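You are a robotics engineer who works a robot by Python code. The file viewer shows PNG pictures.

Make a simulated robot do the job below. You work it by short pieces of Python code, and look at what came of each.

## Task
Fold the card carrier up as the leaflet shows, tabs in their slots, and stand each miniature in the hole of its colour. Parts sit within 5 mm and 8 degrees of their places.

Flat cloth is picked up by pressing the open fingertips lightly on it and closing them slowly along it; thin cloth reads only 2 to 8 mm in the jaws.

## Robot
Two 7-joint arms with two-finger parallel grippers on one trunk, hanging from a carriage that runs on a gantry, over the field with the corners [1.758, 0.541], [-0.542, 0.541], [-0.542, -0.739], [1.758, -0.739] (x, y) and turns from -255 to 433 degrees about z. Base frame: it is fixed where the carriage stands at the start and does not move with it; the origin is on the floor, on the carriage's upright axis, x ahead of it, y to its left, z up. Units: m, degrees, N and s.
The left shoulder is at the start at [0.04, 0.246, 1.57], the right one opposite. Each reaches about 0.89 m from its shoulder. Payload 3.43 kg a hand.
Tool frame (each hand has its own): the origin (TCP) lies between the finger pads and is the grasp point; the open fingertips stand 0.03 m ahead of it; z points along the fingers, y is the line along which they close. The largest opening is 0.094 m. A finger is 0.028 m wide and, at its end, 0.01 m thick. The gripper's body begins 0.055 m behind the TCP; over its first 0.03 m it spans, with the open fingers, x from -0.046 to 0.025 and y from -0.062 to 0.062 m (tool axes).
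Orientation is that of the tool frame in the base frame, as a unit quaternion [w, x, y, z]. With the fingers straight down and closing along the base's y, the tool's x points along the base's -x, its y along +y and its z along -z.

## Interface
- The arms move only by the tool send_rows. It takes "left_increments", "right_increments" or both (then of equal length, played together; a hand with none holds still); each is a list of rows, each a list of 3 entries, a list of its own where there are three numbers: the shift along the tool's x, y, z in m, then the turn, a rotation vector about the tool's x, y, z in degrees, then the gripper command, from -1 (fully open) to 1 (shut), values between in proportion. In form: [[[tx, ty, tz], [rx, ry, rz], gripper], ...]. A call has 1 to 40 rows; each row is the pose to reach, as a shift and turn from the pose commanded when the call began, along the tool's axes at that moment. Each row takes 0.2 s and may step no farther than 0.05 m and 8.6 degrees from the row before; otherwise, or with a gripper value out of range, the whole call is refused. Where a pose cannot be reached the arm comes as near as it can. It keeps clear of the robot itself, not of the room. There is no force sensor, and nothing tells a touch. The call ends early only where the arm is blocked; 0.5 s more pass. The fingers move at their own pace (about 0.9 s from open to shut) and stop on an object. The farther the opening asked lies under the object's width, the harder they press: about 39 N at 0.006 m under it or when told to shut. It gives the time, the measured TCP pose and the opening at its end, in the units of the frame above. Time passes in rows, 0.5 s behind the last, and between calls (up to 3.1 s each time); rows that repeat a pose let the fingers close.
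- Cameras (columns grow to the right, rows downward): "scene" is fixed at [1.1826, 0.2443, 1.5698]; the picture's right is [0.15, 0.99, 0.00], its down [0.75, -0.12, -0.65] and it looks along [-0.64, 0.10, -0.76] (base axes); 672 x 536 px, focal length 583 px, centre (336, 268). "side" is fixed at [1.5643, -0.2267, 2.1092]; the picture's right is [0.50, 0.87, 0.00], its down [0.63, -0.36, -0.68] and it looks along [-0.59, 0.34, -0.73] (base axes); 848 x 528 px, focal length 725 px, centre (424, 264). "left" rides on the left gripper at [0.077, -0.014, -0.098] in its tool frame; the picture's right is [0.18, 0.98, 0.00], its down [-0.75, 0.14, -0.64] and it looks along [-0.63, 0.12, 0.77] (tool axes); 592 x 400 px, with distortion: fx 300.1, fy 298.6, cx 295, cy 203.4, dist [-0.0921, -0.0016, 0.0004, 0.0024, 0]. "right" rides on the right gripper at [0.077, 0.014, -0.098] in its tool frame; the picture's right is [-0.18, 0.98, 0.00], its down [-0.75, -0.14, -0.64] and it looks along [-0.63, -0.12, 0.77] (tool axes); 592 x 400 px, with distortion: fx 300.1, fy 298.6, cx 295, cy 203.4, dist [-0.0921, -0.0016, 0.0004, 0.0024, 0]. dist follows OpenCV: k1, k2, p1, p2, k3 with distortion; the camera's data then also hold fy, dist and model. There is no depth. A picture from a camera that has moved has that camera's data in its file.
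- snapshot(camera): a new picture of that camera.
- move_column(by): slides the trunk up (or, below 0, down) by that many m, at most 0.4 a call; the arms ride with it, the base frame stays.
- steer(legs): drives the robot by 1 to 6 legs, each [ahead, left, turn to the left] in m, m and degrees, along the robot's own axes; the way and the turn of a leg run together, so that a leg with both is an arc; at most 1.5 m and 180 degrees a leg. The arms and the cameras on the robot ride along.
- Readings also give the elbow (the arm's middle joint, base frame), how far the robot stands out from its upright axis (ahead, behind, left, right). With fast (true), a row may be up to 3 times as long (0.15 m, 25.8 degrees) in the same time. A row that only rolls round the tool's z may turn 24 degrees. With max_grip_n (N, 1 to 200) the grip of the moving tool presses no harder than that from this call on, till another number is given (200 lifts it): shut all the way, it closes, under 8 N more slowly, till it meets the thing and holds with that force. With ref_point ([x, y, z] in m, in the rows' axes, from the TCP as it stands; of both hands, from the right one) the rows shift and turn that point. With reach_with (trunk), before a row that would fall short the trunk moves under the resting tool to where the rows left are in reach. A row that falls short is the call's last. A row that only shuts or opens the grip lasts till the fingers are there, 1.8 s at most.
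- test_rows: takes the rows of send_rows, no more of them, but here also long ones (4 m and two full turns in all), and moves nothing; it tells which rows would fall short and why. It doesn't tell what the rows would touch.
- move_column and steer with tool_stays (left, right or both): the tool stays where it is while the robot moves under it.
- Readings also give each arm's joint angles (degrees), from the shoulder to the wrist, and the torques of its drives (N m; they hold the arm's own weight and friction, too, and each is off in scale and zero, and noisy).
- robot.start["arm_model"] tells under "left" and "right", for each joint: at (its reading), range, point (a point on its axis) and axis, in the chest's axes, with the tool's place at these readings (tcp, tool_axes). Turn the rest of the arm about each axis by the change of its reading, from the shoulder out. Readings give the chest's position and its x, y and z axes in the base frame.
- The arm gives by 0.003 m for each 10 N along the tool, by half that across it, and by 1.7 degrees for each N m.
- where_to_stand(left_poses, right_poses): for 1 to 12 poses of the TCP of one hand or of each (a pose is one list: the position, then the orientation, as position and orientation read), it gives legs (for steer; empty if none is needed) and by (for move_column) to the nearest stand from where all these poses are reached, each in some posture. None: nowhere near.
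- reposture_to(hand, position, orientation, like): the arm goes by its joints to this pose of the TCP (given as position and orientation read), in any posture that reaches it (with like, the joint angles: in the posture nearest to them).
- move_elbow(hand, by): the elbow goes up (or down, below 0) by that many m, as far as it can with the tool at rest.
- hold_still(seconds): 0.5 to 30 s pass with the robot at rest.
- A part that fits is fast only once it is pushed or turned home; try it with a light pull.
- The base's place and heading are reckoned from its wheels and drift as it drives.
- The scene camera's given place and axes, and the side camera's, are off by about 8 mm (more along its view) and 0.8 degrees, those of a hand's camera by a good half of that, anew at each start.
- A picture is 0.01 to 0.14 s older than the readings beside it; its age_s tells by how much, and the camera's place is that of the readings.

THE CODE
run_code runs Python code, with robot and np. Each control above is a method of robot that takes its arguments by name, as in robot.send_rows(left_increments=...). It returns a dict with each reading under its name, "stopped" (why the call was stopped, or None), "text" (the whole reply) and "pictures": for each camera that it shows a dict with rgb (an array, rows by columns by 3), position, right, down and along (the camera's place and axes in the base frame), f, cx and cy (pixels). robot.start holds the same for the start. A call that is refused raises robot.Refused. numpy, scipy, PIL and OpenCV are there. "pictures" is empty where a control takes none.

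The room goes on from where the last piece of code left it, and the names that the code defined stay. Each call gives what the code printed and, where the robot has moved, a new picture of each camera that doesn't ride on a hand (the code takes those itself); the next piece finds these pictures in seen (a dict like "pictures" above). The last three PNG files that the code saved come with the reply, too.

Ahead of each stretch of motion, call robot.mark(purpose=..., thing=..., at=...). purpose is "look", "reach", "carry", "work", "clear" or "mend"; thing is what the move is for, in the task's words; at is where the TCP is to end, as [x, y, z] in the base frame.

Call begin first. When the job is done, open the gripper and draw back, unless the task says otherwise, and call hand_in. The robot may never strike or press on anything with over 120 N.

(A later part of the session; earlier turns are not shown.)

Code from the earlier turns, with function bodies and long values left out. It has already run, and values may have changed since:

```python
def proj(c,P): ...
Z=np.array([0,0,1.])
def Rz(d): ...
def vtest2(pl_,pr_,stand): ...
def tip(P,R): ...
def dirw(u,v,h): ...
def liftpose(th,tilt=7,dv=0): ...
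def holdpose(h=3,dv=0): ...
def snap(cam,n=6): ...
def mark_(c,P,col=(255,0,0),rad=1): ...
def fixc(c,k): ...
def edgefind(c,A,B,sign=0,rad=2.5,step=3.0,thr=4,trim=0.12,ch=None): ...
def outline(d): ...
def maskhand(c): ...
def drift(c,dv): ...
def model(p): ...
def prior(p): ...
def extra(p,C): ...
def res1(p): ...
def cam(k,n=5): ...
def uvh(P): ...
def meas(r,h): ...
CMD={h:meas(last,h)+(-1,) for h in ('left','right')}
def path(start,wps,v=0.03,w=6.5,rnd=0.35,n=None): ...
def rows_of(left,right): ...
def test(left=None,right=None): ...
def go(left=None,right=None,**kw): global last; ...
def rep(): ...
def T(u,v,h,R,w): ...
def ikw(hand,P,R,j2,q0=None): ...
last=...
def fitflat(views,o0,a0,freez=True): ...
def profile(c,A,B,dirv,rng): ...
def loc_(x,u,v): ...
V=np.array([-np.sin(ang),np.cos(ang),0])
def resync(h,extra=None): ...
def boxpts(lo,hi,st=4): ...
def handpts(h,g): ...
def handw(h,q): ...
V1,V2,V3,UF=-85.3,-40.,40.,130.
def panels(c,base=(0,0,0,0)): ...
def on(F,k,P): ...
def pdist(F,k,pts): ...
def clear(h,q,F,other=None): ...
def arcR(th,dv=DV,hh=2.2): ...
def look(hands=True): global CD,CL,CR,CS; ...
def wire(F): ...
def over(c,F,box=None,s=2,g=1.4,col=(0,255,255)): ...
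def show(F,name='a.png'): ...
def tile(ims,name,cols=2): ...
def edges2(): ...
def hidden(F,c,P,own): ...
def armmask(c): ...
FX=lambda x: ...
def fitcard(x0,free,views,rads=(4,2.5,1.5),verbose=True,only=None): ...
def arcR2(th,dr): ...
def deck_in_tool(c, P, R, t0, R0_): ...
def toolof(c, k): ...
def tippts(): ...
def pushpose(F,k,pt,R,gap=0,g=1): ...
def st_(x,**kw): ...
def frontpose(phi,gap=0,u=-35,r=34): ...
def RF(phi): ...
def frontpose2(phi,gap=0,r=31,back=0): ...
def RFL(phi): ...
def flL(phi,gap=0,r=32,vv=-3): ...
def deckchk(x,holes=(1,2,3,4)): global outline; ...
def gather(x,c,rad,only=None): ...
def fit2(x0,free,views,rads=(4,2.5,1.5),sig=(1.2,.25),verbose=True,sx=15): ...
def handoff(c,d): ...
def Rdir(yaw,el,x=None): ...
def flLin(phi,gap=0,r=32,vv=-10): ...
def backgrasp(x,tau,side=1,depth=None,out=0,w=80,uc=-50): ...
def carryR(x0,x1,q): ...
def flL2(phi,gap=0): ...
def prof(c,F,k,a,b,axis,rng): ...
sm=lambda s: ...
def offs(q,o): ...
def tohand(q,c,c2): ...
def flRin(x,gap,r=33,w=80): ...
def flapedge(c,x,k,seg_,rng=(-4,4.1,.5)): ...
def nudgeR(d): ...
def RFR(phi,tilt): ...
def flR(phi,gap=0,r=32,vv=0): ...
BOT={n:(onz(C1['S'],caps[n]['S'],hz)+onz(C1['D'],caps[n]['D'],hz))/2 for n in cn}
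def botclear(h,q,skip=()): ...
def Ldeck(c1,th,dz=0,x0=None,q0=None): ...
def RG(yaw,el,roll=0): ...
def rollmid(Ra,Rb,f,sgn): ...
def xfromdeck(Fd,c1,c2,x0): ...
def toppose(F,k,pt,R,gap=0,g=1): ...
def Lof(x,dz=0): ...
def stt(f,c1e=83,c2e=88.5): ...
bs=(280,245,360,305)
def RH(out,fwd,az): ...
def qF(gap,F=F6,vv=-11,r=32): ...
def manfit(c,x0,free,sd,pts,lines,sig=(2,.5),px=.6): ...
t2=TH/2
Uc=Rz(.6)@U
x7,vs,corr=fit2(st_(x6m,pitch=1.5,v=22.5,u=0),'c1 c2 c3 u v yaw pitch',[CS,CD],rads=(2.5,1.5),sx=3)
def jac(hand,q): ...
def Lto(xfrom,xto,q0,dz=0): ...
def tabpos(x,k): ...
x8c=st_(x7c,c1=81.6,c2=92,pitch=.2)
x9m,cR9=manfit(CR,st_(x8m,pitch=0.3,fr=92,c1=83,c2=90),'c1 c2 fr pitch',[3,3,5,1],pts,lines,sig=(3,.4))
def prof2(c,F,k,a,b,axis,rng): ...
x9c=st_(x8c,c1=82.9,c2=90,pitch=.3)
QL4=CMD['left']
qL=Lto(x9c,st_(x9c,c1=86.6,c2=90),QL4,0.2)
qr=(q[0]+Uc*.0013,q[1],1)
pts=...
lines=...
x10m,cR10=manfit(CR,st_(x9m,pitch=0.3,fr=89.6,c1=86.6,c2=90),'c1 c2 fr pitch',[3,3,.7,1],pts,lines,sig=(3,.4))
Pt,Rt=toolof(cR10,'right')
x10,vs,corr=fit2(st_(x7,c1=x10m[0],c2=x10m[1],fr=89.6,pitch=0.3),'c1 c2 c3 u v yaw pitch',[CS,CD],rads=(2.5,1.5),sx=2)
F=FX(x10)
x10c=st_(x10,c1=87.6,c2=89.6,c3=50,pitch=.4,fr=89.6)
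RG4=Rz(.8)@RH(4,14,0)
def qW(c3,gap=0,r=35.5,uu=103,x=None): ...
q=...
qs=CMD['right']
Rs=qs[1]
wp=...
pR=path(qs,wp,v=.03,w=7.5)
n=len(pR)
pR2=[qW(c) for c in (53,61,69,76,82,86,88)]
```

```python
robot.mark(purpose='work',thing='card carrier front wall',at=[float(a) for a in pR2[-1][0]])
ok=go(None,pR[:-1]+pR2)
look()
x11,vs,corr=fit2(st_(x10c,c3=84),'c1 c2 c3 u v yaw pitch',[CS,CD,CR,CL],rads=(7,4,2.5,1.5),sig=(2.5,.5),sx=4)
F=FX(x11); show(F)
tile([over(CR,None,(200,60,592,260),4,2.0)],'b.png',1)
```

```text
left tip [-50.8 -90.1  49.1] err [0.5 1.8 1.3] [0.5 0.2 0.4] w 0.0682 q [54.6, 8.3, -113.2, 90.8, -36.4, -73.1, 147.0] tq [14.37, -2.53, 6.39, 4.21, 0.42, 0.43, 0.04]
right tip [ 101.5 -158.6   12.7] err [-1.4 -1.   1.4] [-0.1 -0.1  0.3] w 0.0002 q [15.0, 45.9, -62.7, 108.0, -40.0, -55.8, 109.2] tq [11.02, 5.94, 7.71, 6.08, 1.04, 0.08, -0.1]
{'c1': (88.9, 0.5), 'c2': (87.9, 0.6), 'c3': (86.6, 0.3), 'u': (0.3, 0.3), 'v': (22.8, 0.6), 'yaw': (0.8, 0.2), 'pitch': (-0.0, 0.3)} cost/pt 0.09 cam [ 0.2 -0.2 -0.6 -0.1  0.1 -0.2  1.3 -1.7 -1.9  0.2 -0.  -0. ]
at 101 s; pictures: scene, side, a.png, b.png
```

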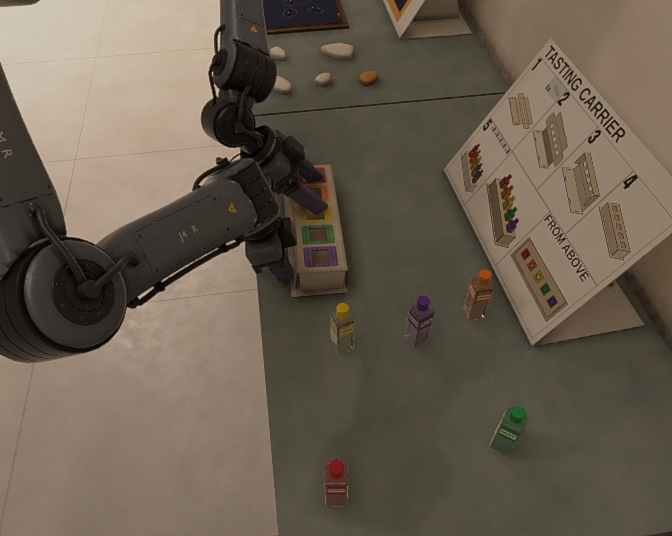

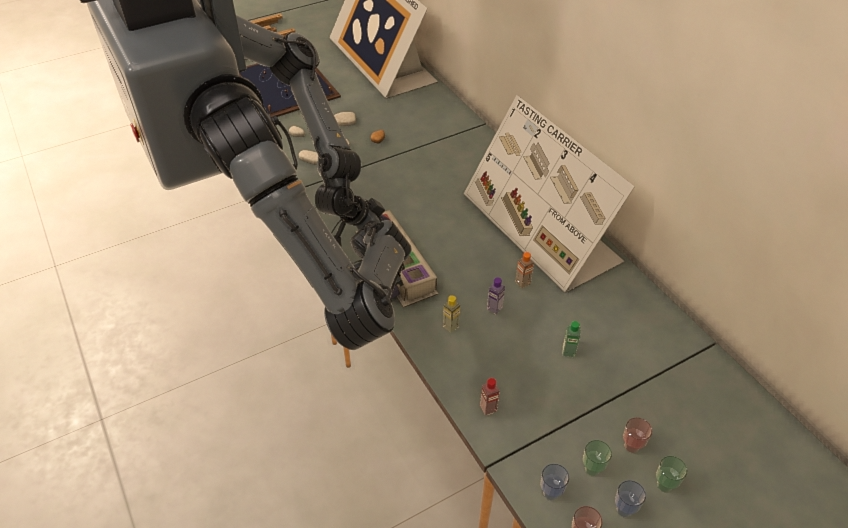

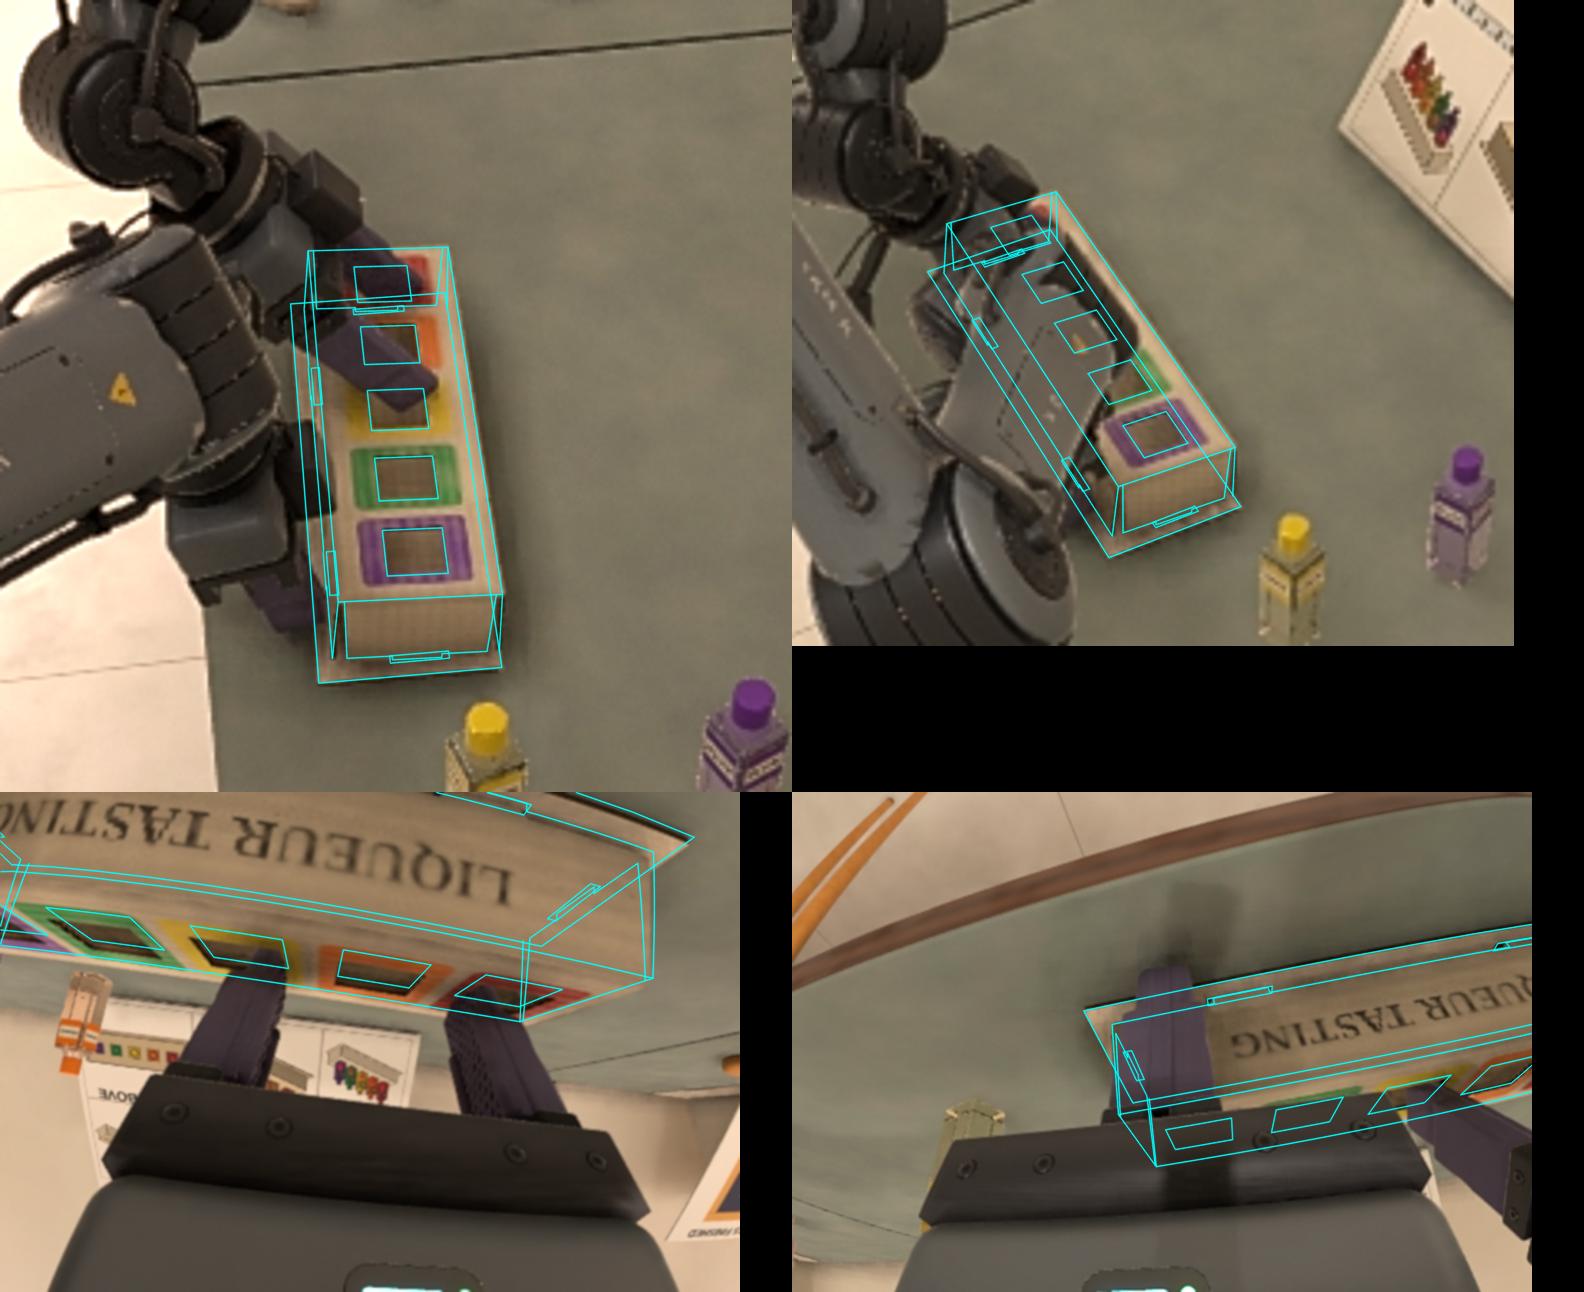

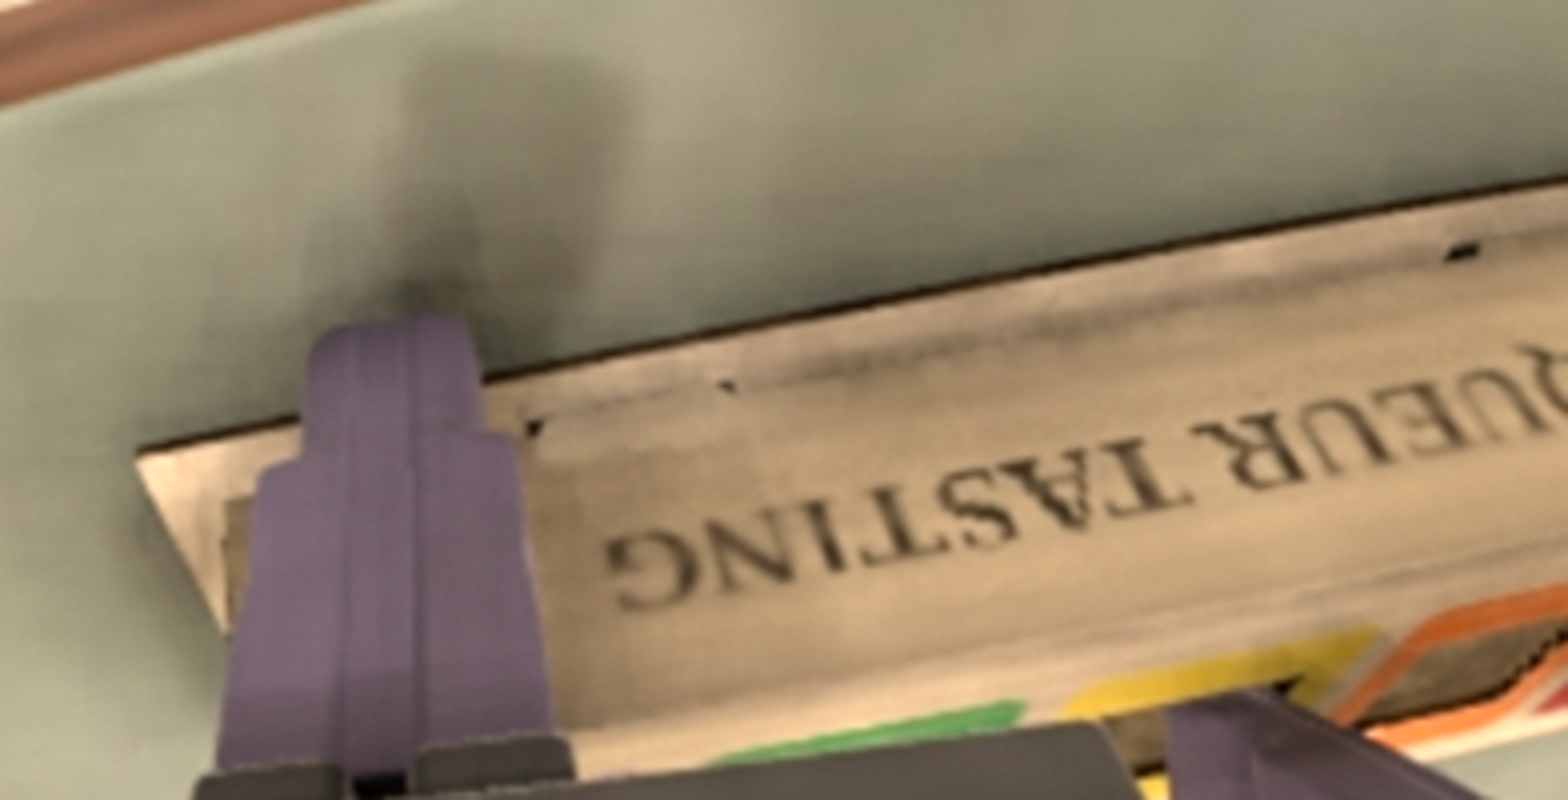

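```python
print(tabpos(x11,'front'),tabpos(x11,'fr'))
F=FX(x11); cR=vs[2]
def slotprof(c,x,u0=70):
    F=FX(x)
    return (prof(c,F,'base',(u0-7,-165.7,t2),(u0+7,-165.7,t2),1,(-14,7,.75)), prof(c,F,'base',(u0+13.4,-165.7,t2),(u0+14,-165.7,t2),1,(-6,7,.75)))
for s_ in slotprof(cR,x11): print(s_)
tile([over(cR,F,(315,135,405,185),8.8,2.2),over(cR,None,(315,135,405,185),8.8,2.2),over(CS,F,bs,10,1.7),over(CS,None,bs,10,1.7),over(vs[3],F,(340,0,592,100),3.1,1.8),over(vs[3],None,(340,0,592,100),3.1,1.8)],'a.png')
```

```text
[[ -70.  -169.7    3. ]
 [  70.  -169.7    3. ]] [[ 130.3 -114.5   -0.2]
 [ 130.3 -139.5    1.2]]
-14:48 -13.25:34 -12.5:27 -11.75:42 -11:71 -10.25:92 -9.5:98 -8.75:96 -8:94 -7.25:92 -6.5:90 -5.75:88 -5:86 -4.25:82 -3.5:77 -2.75:74 -2:75 -1.25:77 -0.5:79 0.25:80 1:81 1.75:81 2.5:82 3.25:83 4:85 4.75:86 5.5:86 6.25:86
-6:76 -5.25:75 -4.5:74 -3.75:72 -3:66 -2.25:47 -1.5:25 -0.75:19 0:28 0.75:43 1.5:59 2.25:70 3:74 3.75:75 4.5:76 5.25:77 6:76 6.75:74
at 101 s; pictures: a.png
```

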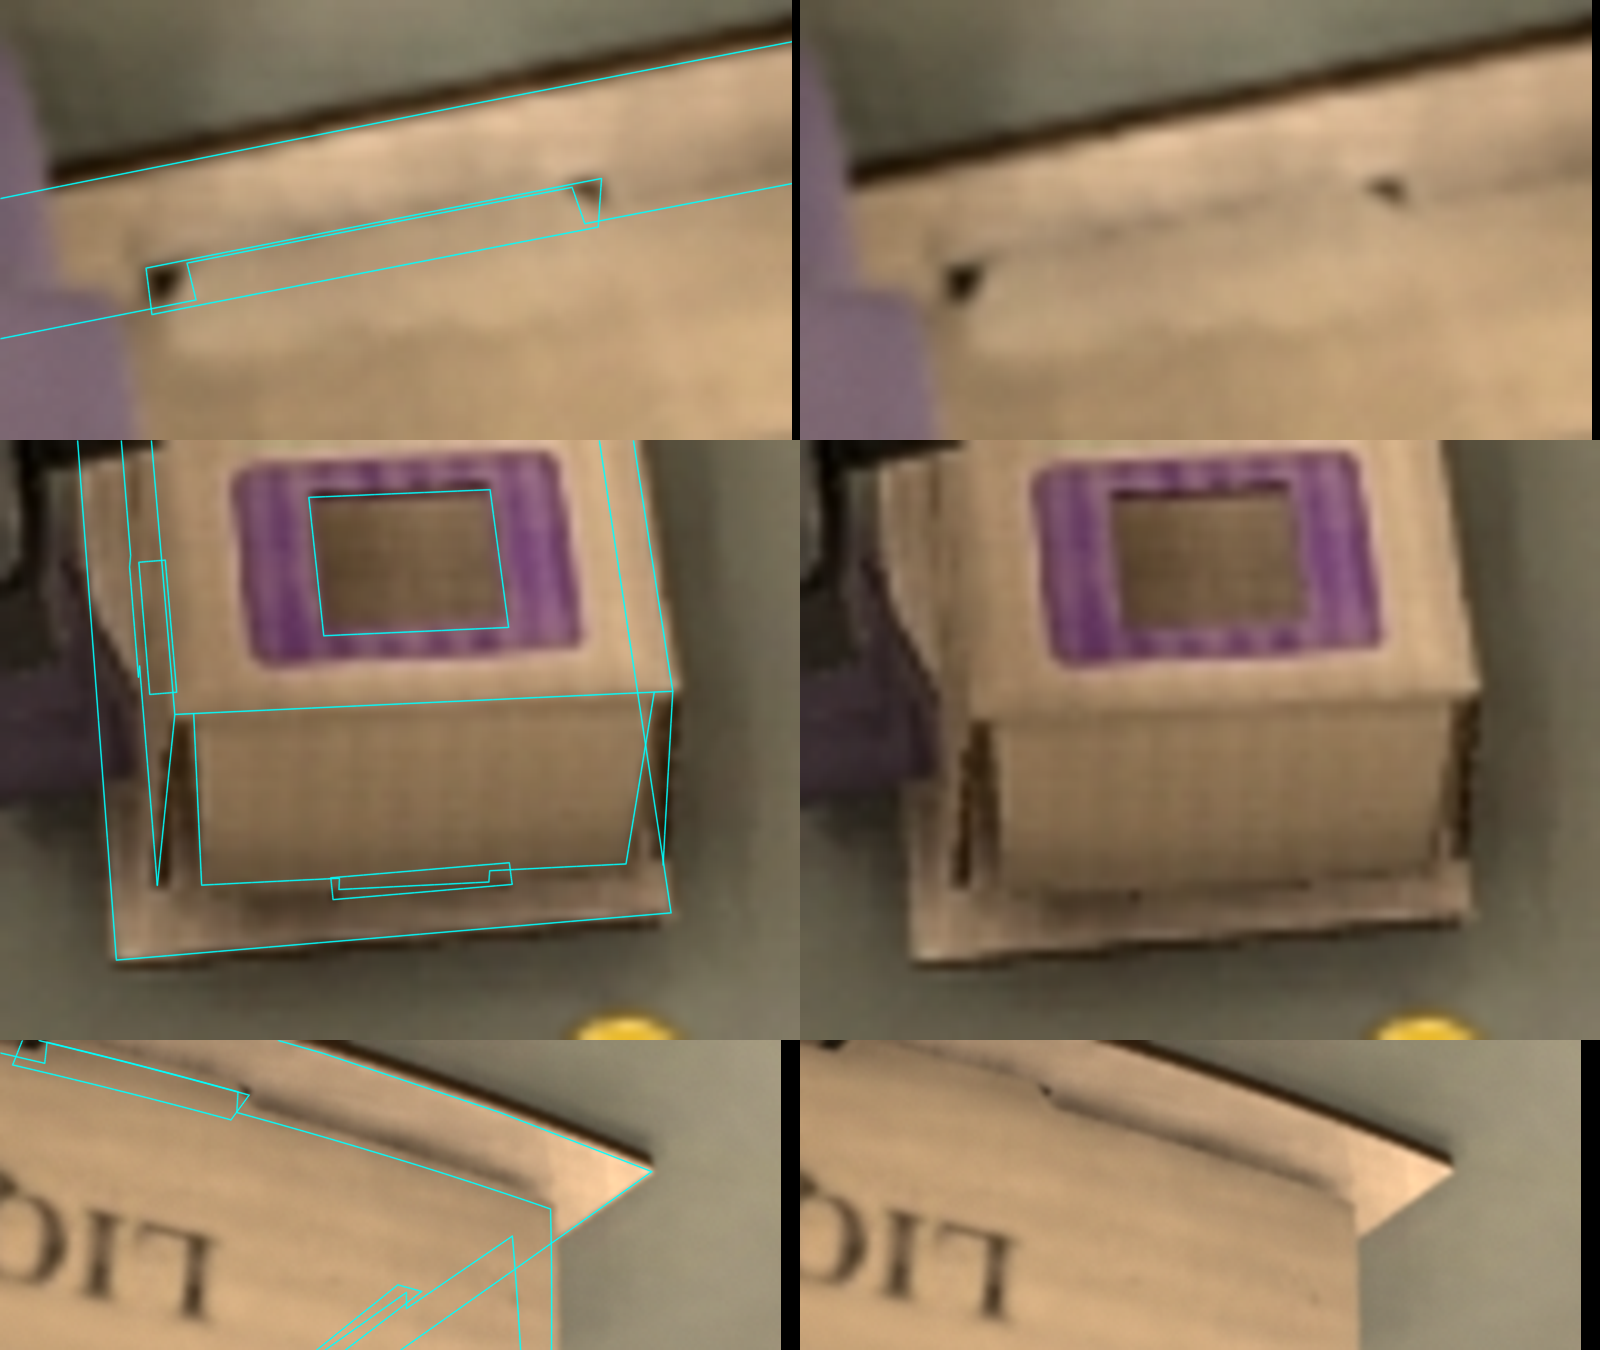

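```python
q=CMD['right']; Vc=Rz(.8)@V
ok=go(None,[(q[0]+Vc*d/1000,q[1],1) for d in (1.3,2.3)])
look()
x12,vs,corr=fit2(st_(x11,c3=90),'c1 c2 c3 u v yaw pitch',[CS,CD,CR,CL],rads=(4,2.5,1.5),sig=(2.5,.5),sx=2)
print(tabpos(x12,'front'),tabpos(x12,'fr'))
F=FX(x12); cR=vs[2]
for s_ in slotprof(cR,x12): print(s_)
tile([over(cR,F,(315,135,405,185),8.8,2.2),over(cR,None,(315,135,405,185),8.8,2.2),over(CS,F,bs,10,1.7),over(CS,None,bs,10,1.7),over(vs[3],F,(340,0,592,100),3.1,1.8),over(vs[3],None,(340,0,592,100),3.1,1.8)],'a.png')
```

```text
left tip [-50.8 -89.9  49. ] err [0.5 1.9 1.2] [0.5 0.1 0.5] w 0.0682 q [54.6, 8.3, -113.2, 90.8, -36.4, -73.1, 147.0] tq [13.08, -2.72, 7.71, 3.64, -0.05, -0.02, -0.08]
right tip [ 103.9 -156.6   11.6] err [ 1.1 -1.4  0.3] [-0.1 -0.1  0.3] w 0.0002 q [15.2, 45.8, -62.4, 107.6, -40.4, -55.5, 109.3] tq [10.88, 5.09, 8.16, 6.09, 0.99, 0.05, -0.02]
{'c1': (88.1, 0.4), 'c2': (88.8, 0.6), 'c3': (86.7, 0.2), 'u': (0.4, 0.3), 'v': (22.5, 0.5), 'yaw': (0.9, 0.2), 'pitch': (0.2, 0.3)} cost/pt 0.14 cam [-1.2 -0.5 -0.8  0.1 -0.  -0.1  1.1 -2.  -2.5 -0.   0.  -0. ]
[[ -70.  -168.9    2.8]
 [  70.  -168.9    2.8]] [[ 130.3 -113.8   -0.3]
 [ 130.3 -138.7    1.1]]
-14:47 -13.25:33 -12.5:31 -11.75:51 -11:79 -10.25:96 -9.5:99 -8.75:97 -8:95 -7.25:94 -6.5:94 -5.75:94 -5:95 -4.25:92 -3.5:83 -2.75:63 -2:41 -1.25:31 -0.5:40 0.25:58 1:69 1.75:73 2.5:75 3.25:76 4:77 4.75:78 5.5:81 6.25:83
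-6:80 -5.25:81 -4.5:80 -3.75:73 -3:61 -2.25:44 -1.5:27 -0.75:13 0:8 0.75:17 1.5:34 2.25:51 3:63 3.75:69 4.5:71 5.25:73 6:74 6.75:74
at 102 s; pictures: scene, side, a.png
```

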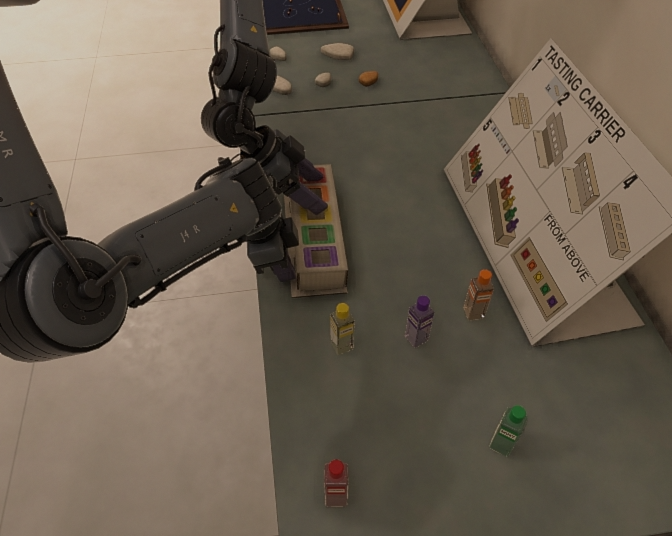

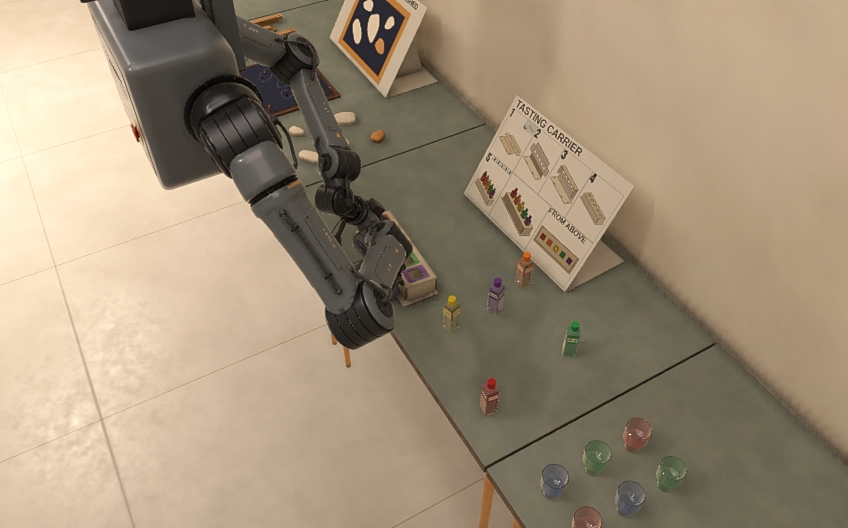

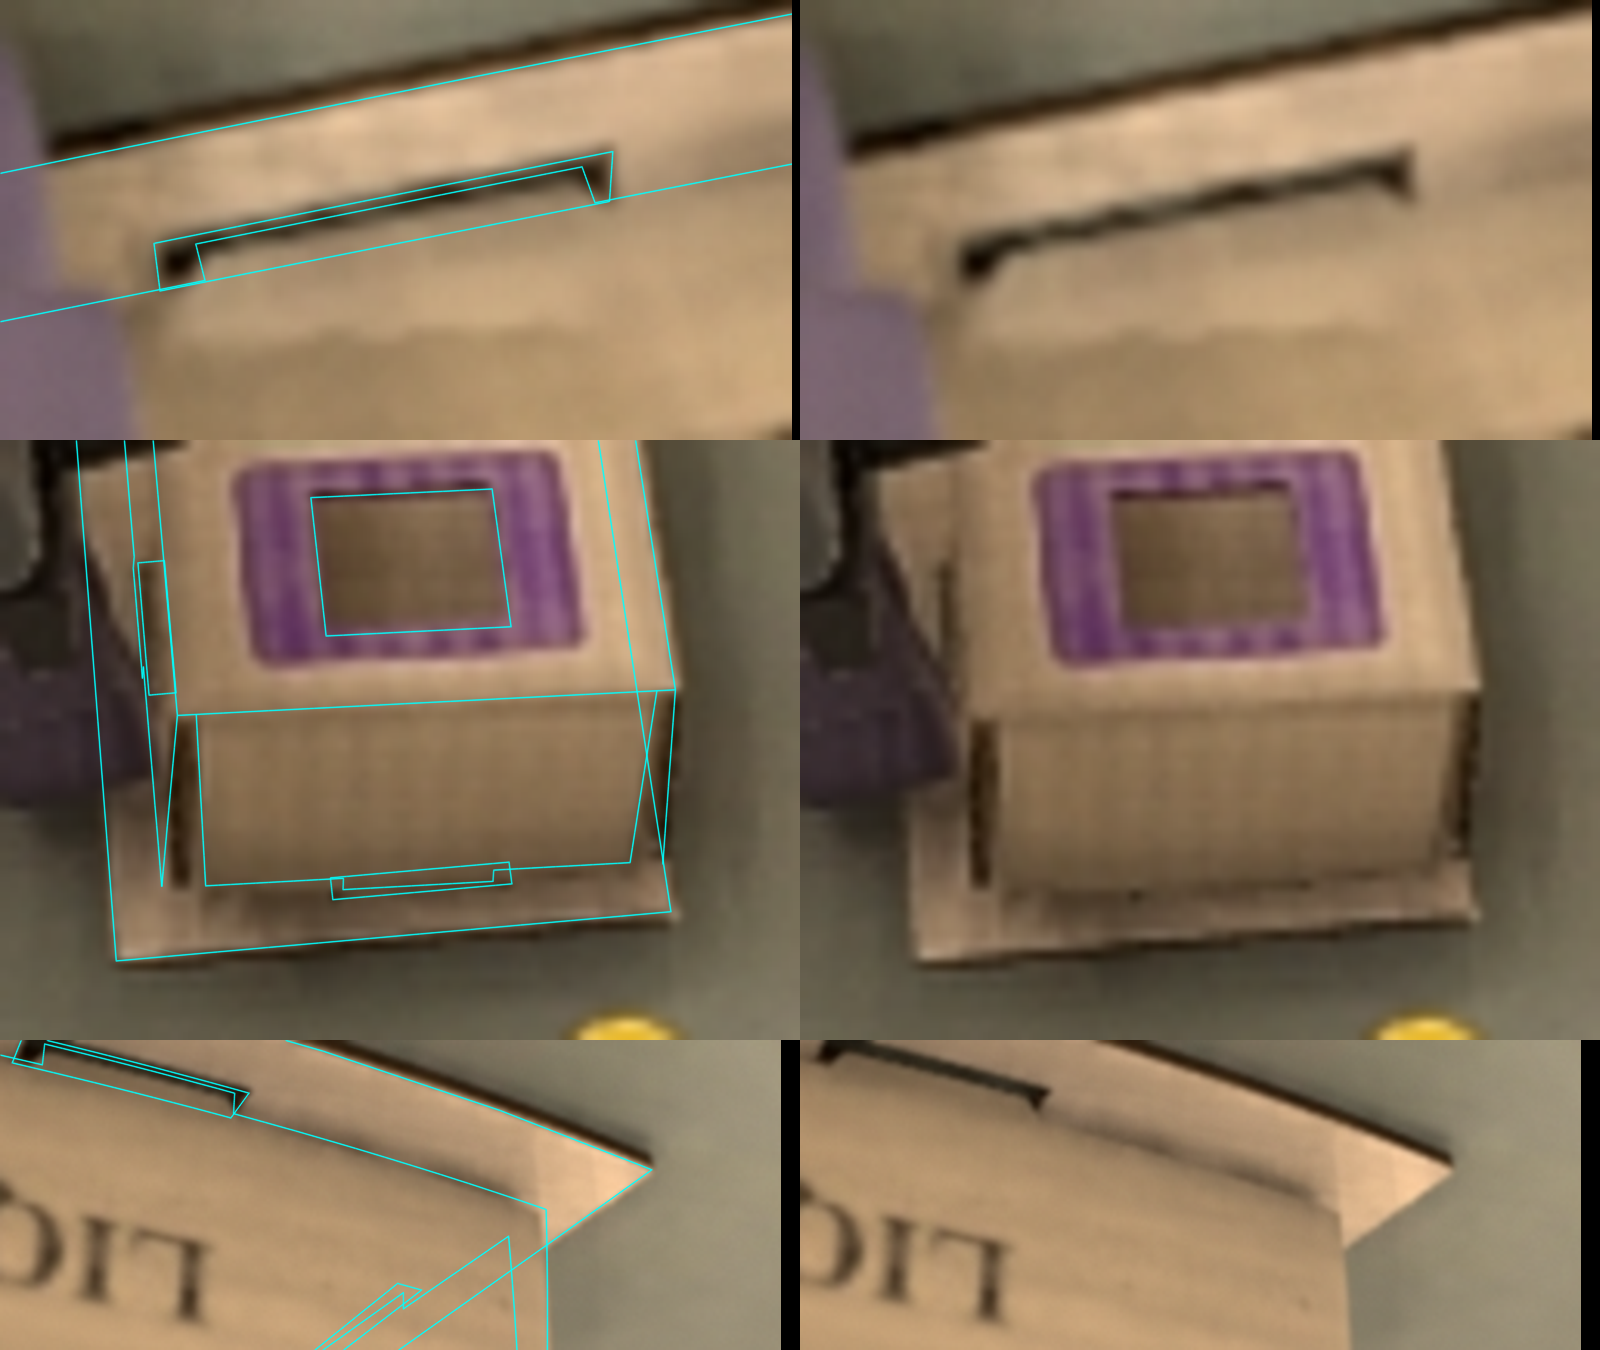

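```python
x12c=st_(x12,c1=88.0,c2=89.0,c3=90,pitch=.2)
QL5=CMD['left']; qL=Lto(x12c,st_(x12c,c1=90.2,c2=90.3),QL5,-0.3); print(uvh(qL[0])-uvh(QL5[0]))
q=CMD['right']; qr=(q[0]-Z*.003-Vc*.0004,q[1],1)
robot.mark(purpose='work',thing='card carrier deck, tabs into slots',at=[float(a) for a in qL[0]])
ok=go(path(QL5,[qL],n=5),path(q,[qr],n=5))
look()
x13,vs,corr=fit2(st_(x12c,c1=90,c2=90),'c1 c2 c3 u v yaw pitch',[CS,CD,CR,CL],rads=(2.5,1.5),sig=(2.5,.5),sx=2)
print(tabpos(x13,'front'),tabpos(x13,'fr'))
F=FX(x13); cR=vs[2]
tile([over(cR,F,(230,120,410,220),4.4,2.2),over(cR,None,(230,120,410,220),4.4,2.2),over(CS,F,bs,10,1.7),over(CS,None,bs,10,1.7),over(vs[3],F,(300,0,592,120),2.7,1.8),over(vs[3],None,(300,0,592,120),2.7,1.8)],'a.png')
```

```text
[ 0.1 -3.1 -3.3]
left tip [-51.9 -91.6  47.7] err [-0.7  2.2  2.2] [-0.   0.2  0.5] w 0.0682 q [55.1, 7.6, -117.0, 91.1, -29.8, -75.7, 144.7] tq [13.06, -2.16, 6.79, 3.43, 0.08, 0.02, 0.0]
right tip [ 101.3 -156.7    9. ] err [-1.5 -1.   0.7] [-0.1 -0.1  0.3] w 0.0002 q [15.2, 45.7, -62.7, 107.3, -39.6, -55.5, 108.8] tq [10.03, 6.0, 7.72, 6.73, 1.08, -0.06, -0.06]
{'c1': (89.9, 0.2), 'c2': (90.0, 0.4), 'c3': (89.6, 0.3), 'u': (-0.2, 0.3), 'v': (22.2, 0.5), 'yaw': (0.9, 0.2), 'pitch': (0.1, 0.4)} cost/pt 0.10 cam [-0.4 -0.7 -0.6 -0.2 -0.1 -0.1 -1.6 -1.3 -2.8  0.2  0.1  0.1]
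[[ -70.  -165.6   -1.7]
 [  70.  -165.6   -1.7]] [[ 130.3 -112.8   -1.8]
 [ 130.3 -137.8   -1.7]]
at 103 s; pictures: scene, side, a.png
```

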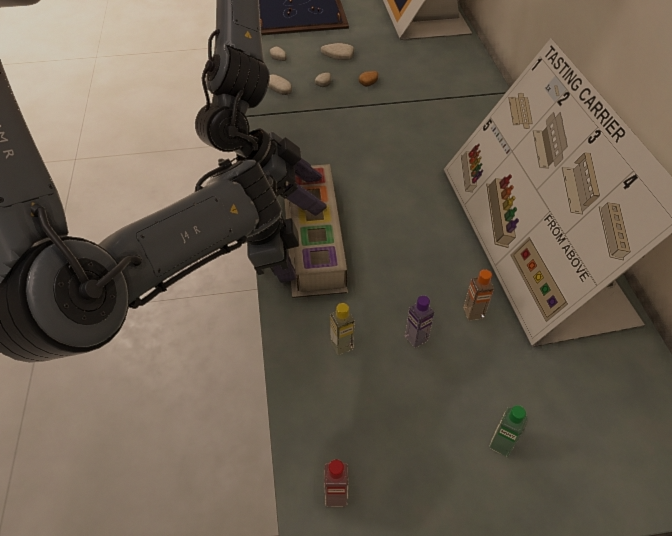

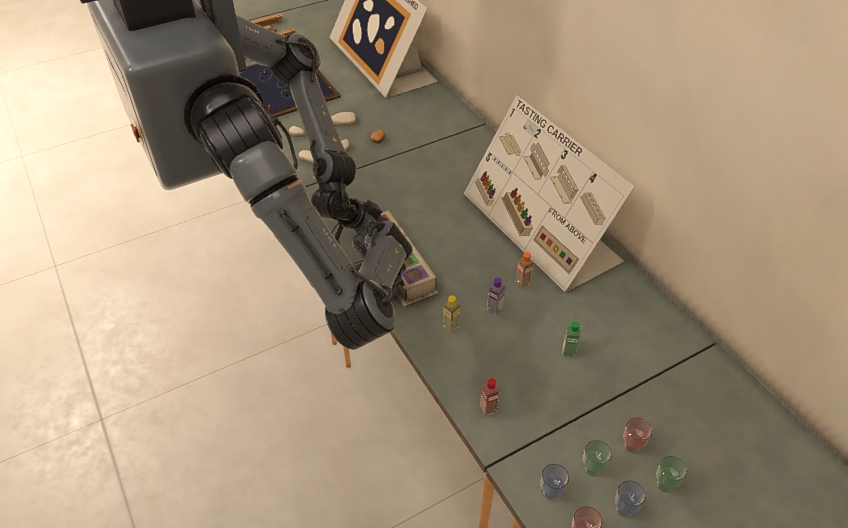

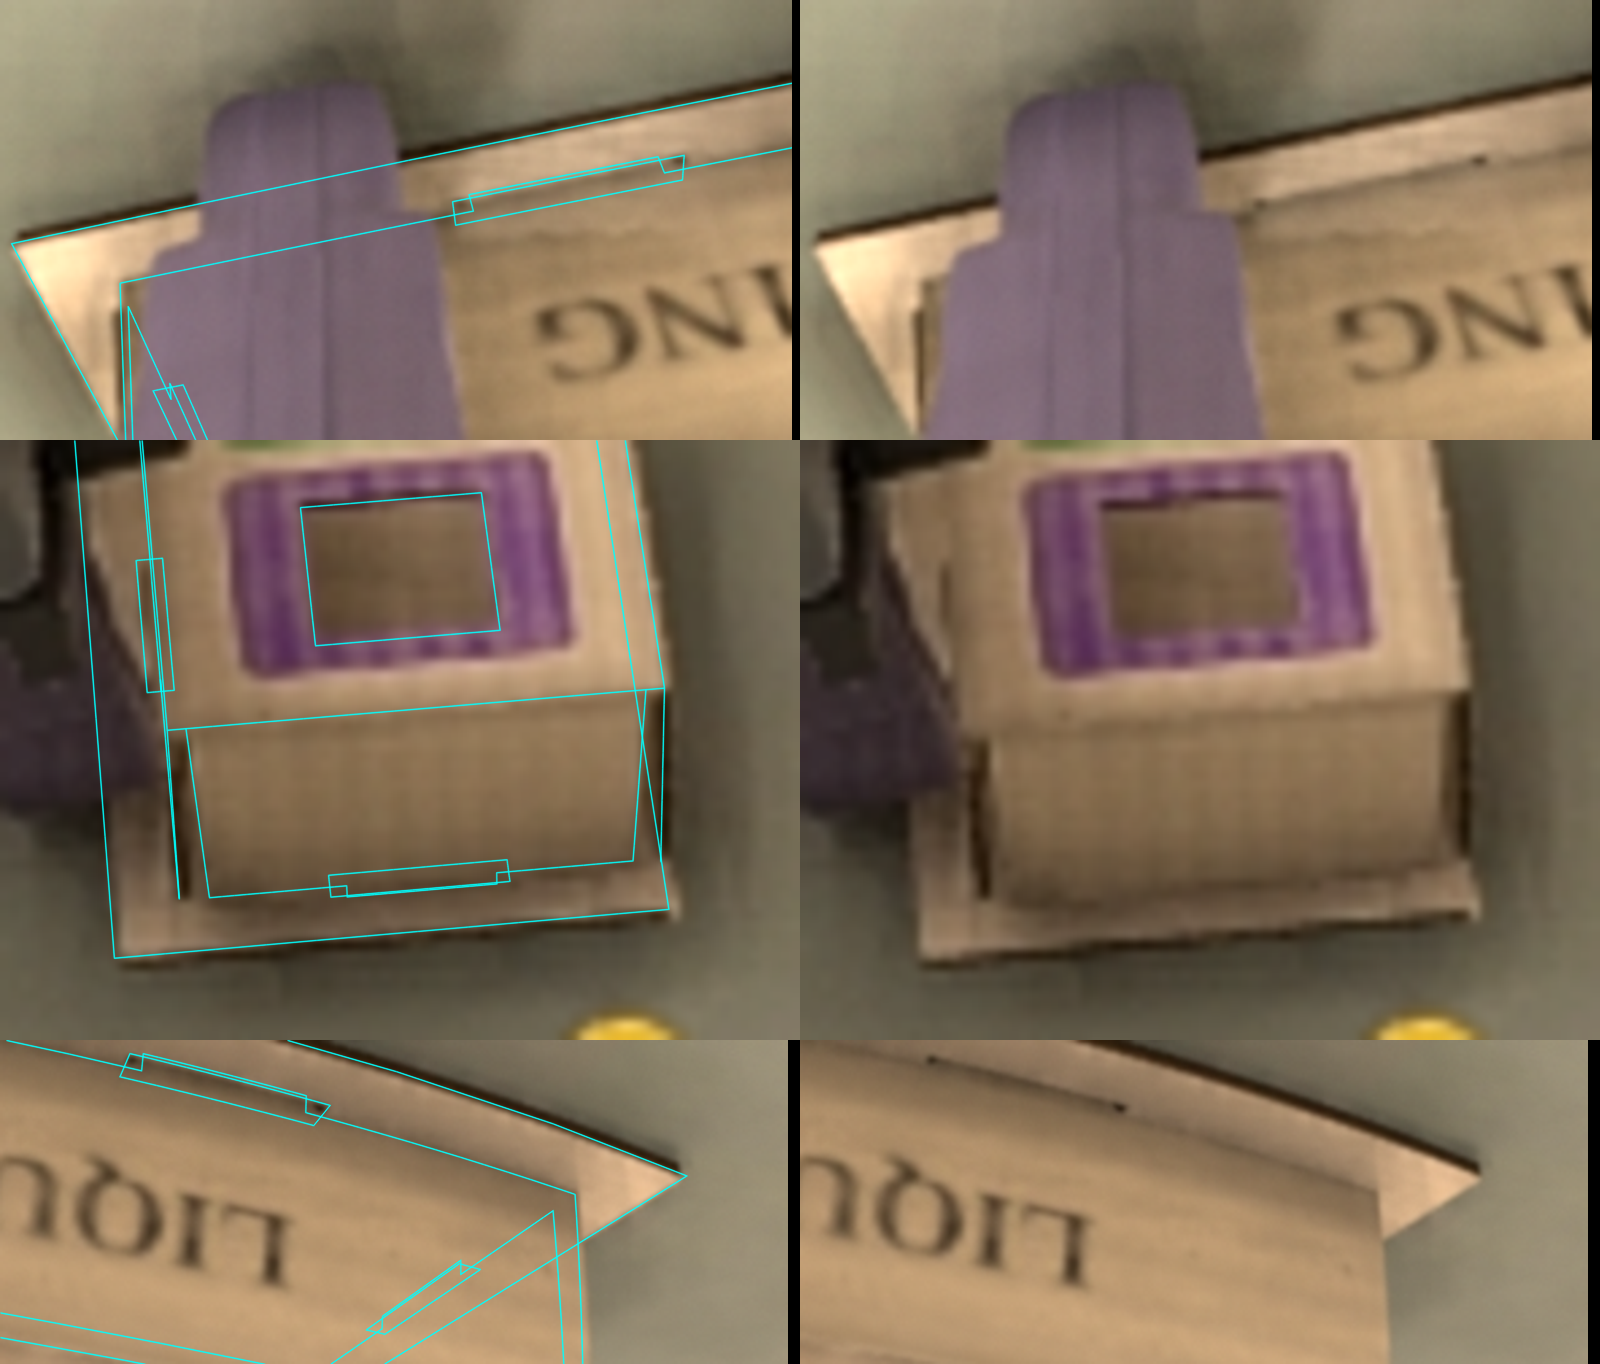

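```python
QL6=CMD['left']; q=CMD['right']
xh=st_(x13,c1=90,c2=90,c3=90,pitch=0)
press=Lto(xh,st_(xh,c1=90.4,c2=90.3),QL6,-1.8)
lift=Lto(xh,st_(xh,c1=89.8,c2=89.8),QL6,4.6)
qr=(q[0]-Vc*.0045+Z*.001,q[1],1)
pL=path(QL6,[press],n=2)+[press]+path(press,[lift],n=4)
pR=[q]+path(q,[qr],n=2)+[qr]*4
robot.mark(purpose='work',thing='card carrier, press tabs home and light pull',at=[float(a) for a in lift[0]])
CR13,CL13,CS13=CR,CL,CS
ok=go(pL,pR)
look()
x14,vs,corr=fit2(st_(xh,h=2),'c1 c2 c3 u v h yaw pitch',[CS,CD,CR,CL],rads=(4,2.5,1.5),sig=(2.5,.5),sx=2)
print(tabpos(x14,'front'),tabpos(x14,'fr'))
F=FX(x14); cR=vs[2]
tile([over(CR13,None,(230,120,410,220),4.4,2.2),over(cR,None,(230,120,410,220),4.4,2.2),over(CS13,None,bs,10,1.7),over(CS,None,bs,10,1.7),over(CL13,None,(300,0,592,120),2.7,1.8),over(vs[3],None,(300,0,592,120),2.7,1.8)],'a.png')
```

```text
left tip [-50.2 -95.1  50. ] err [ 0.9 -1.5 -0.3] [ 0.1  0.1 -0.2] w 0.0682 q [55.2, 8.0, -116.6, 91.8, -30.2, -75.8, 144.1] tq [16.13, -2.92, 8.46, 3.97, 0.52, -0.65, 0.11]
right tip [ 102.4 -160.5    9.2] err [-0.4 -0.4 -0.1] [ 0.  -0.   0.3] w 0.0002 q [14.8, 46.1, -63.0, 108.0, -39.0, -55.8, 108.6] tq [9.69, 5.45, 6.43, 6.12, 0.8, 0.17, -0.09]
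{'c1': (90.0, 0.3), 'c2': (89.8, 0.4), 'c3': (89.7, 0.3), 'u': (1.4, 0.6), 'v': (19.1, 0.5), 'h': (4.2, 0.8), 'yaw': (0.4, 0.2), 'pitch': (-1.0, 0.4)} cost/pt 0.12 cam [-0.3 -1.  -1.2 -0.2  0.  -0.2 -1.2 -0.8 -2.1  0.   0.1 -0.2]
[[ -70.  -165.7   -1.5]
 [  70.  -165.7   -1.5]] [[ 130.3 -113.    -1.7]
 [ 130.3 -138.    -1.6]]
at 105 s; pictures: scene, side, a.png
```

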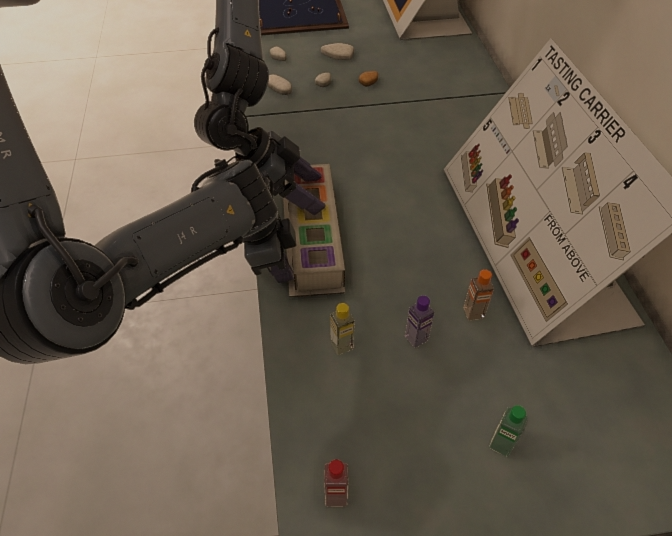

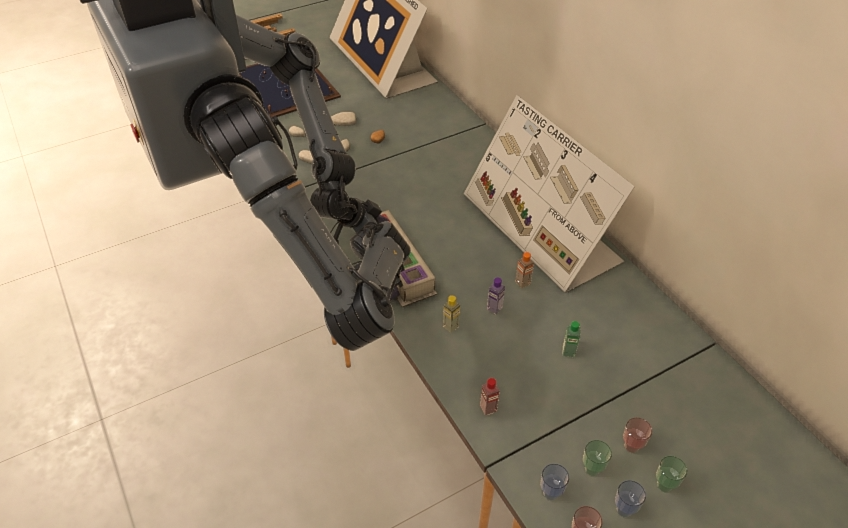

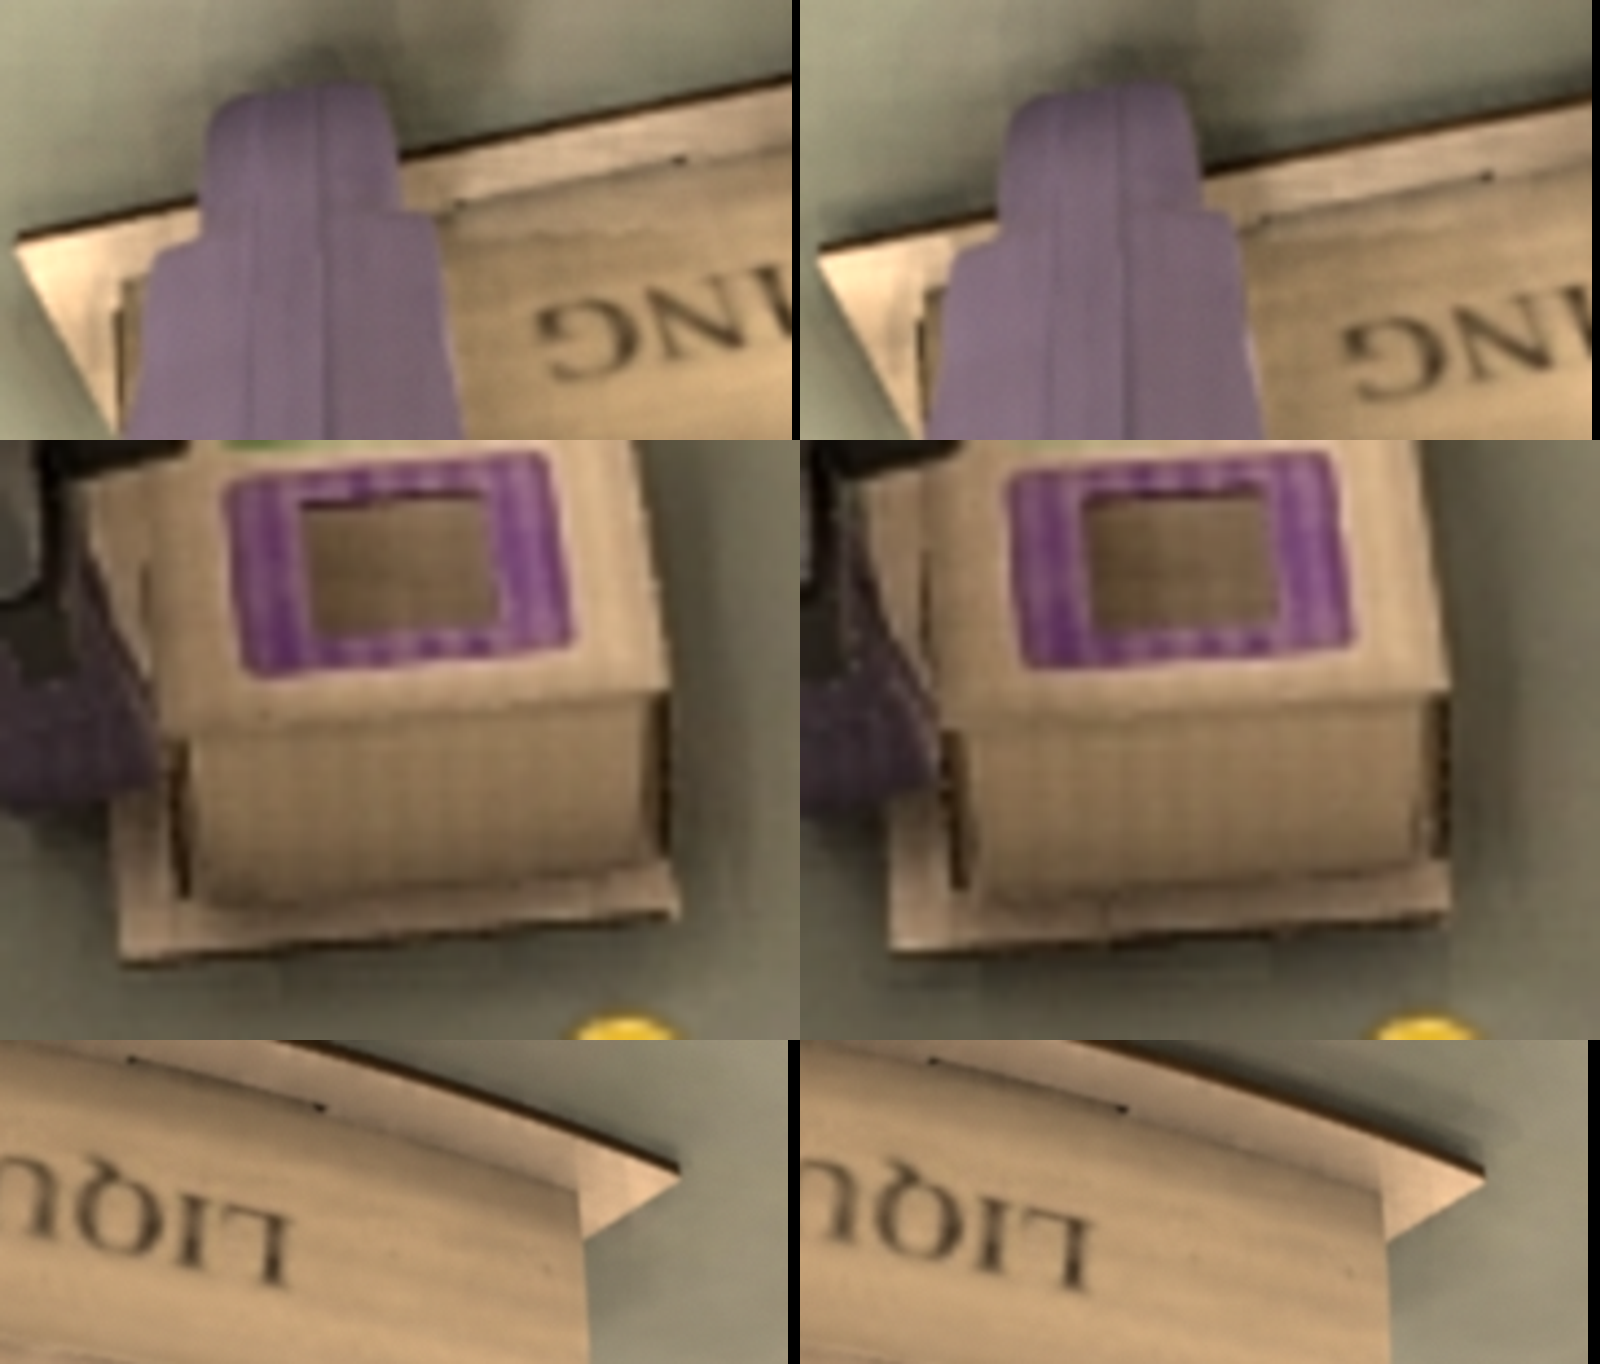

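```python
CS=cam('scene',8); CD=cam('side',8)
ims=[]
for c,s in ((CS,8),(CD,8)):
    for n,b in BOT.items():
        p=proj(c,np.array([b-Z*.05]))[0]; box=(int(p[0]-20),int(p[1]-34),int(p[0]+20),int(p[1]+34))
        ims.append(over(c,None,box,s,1.7 if c is CS else 1.3))
tile(ims,'a.png',5)
tile([over(CS,None,(440,30,672,350),4,1.5)],'b.png',1)
print({n:uvh(b) for n,b in BOT.items()}, last['chest position'])
```

```text
{'red': array([ 467.6, -108.9,  100. ]), 'orange': array([200.6, 138.1, 100. ]), 'yellow': array([241.8, -79.2, 100. ]), 'green': array([420.5, 122.1, 100. ]), 'purple': array([240.2,  37.2, 100. ])} [0.3753, -0.0581, 1.4094]
at 105 s; pictures: a.png, b.png
```

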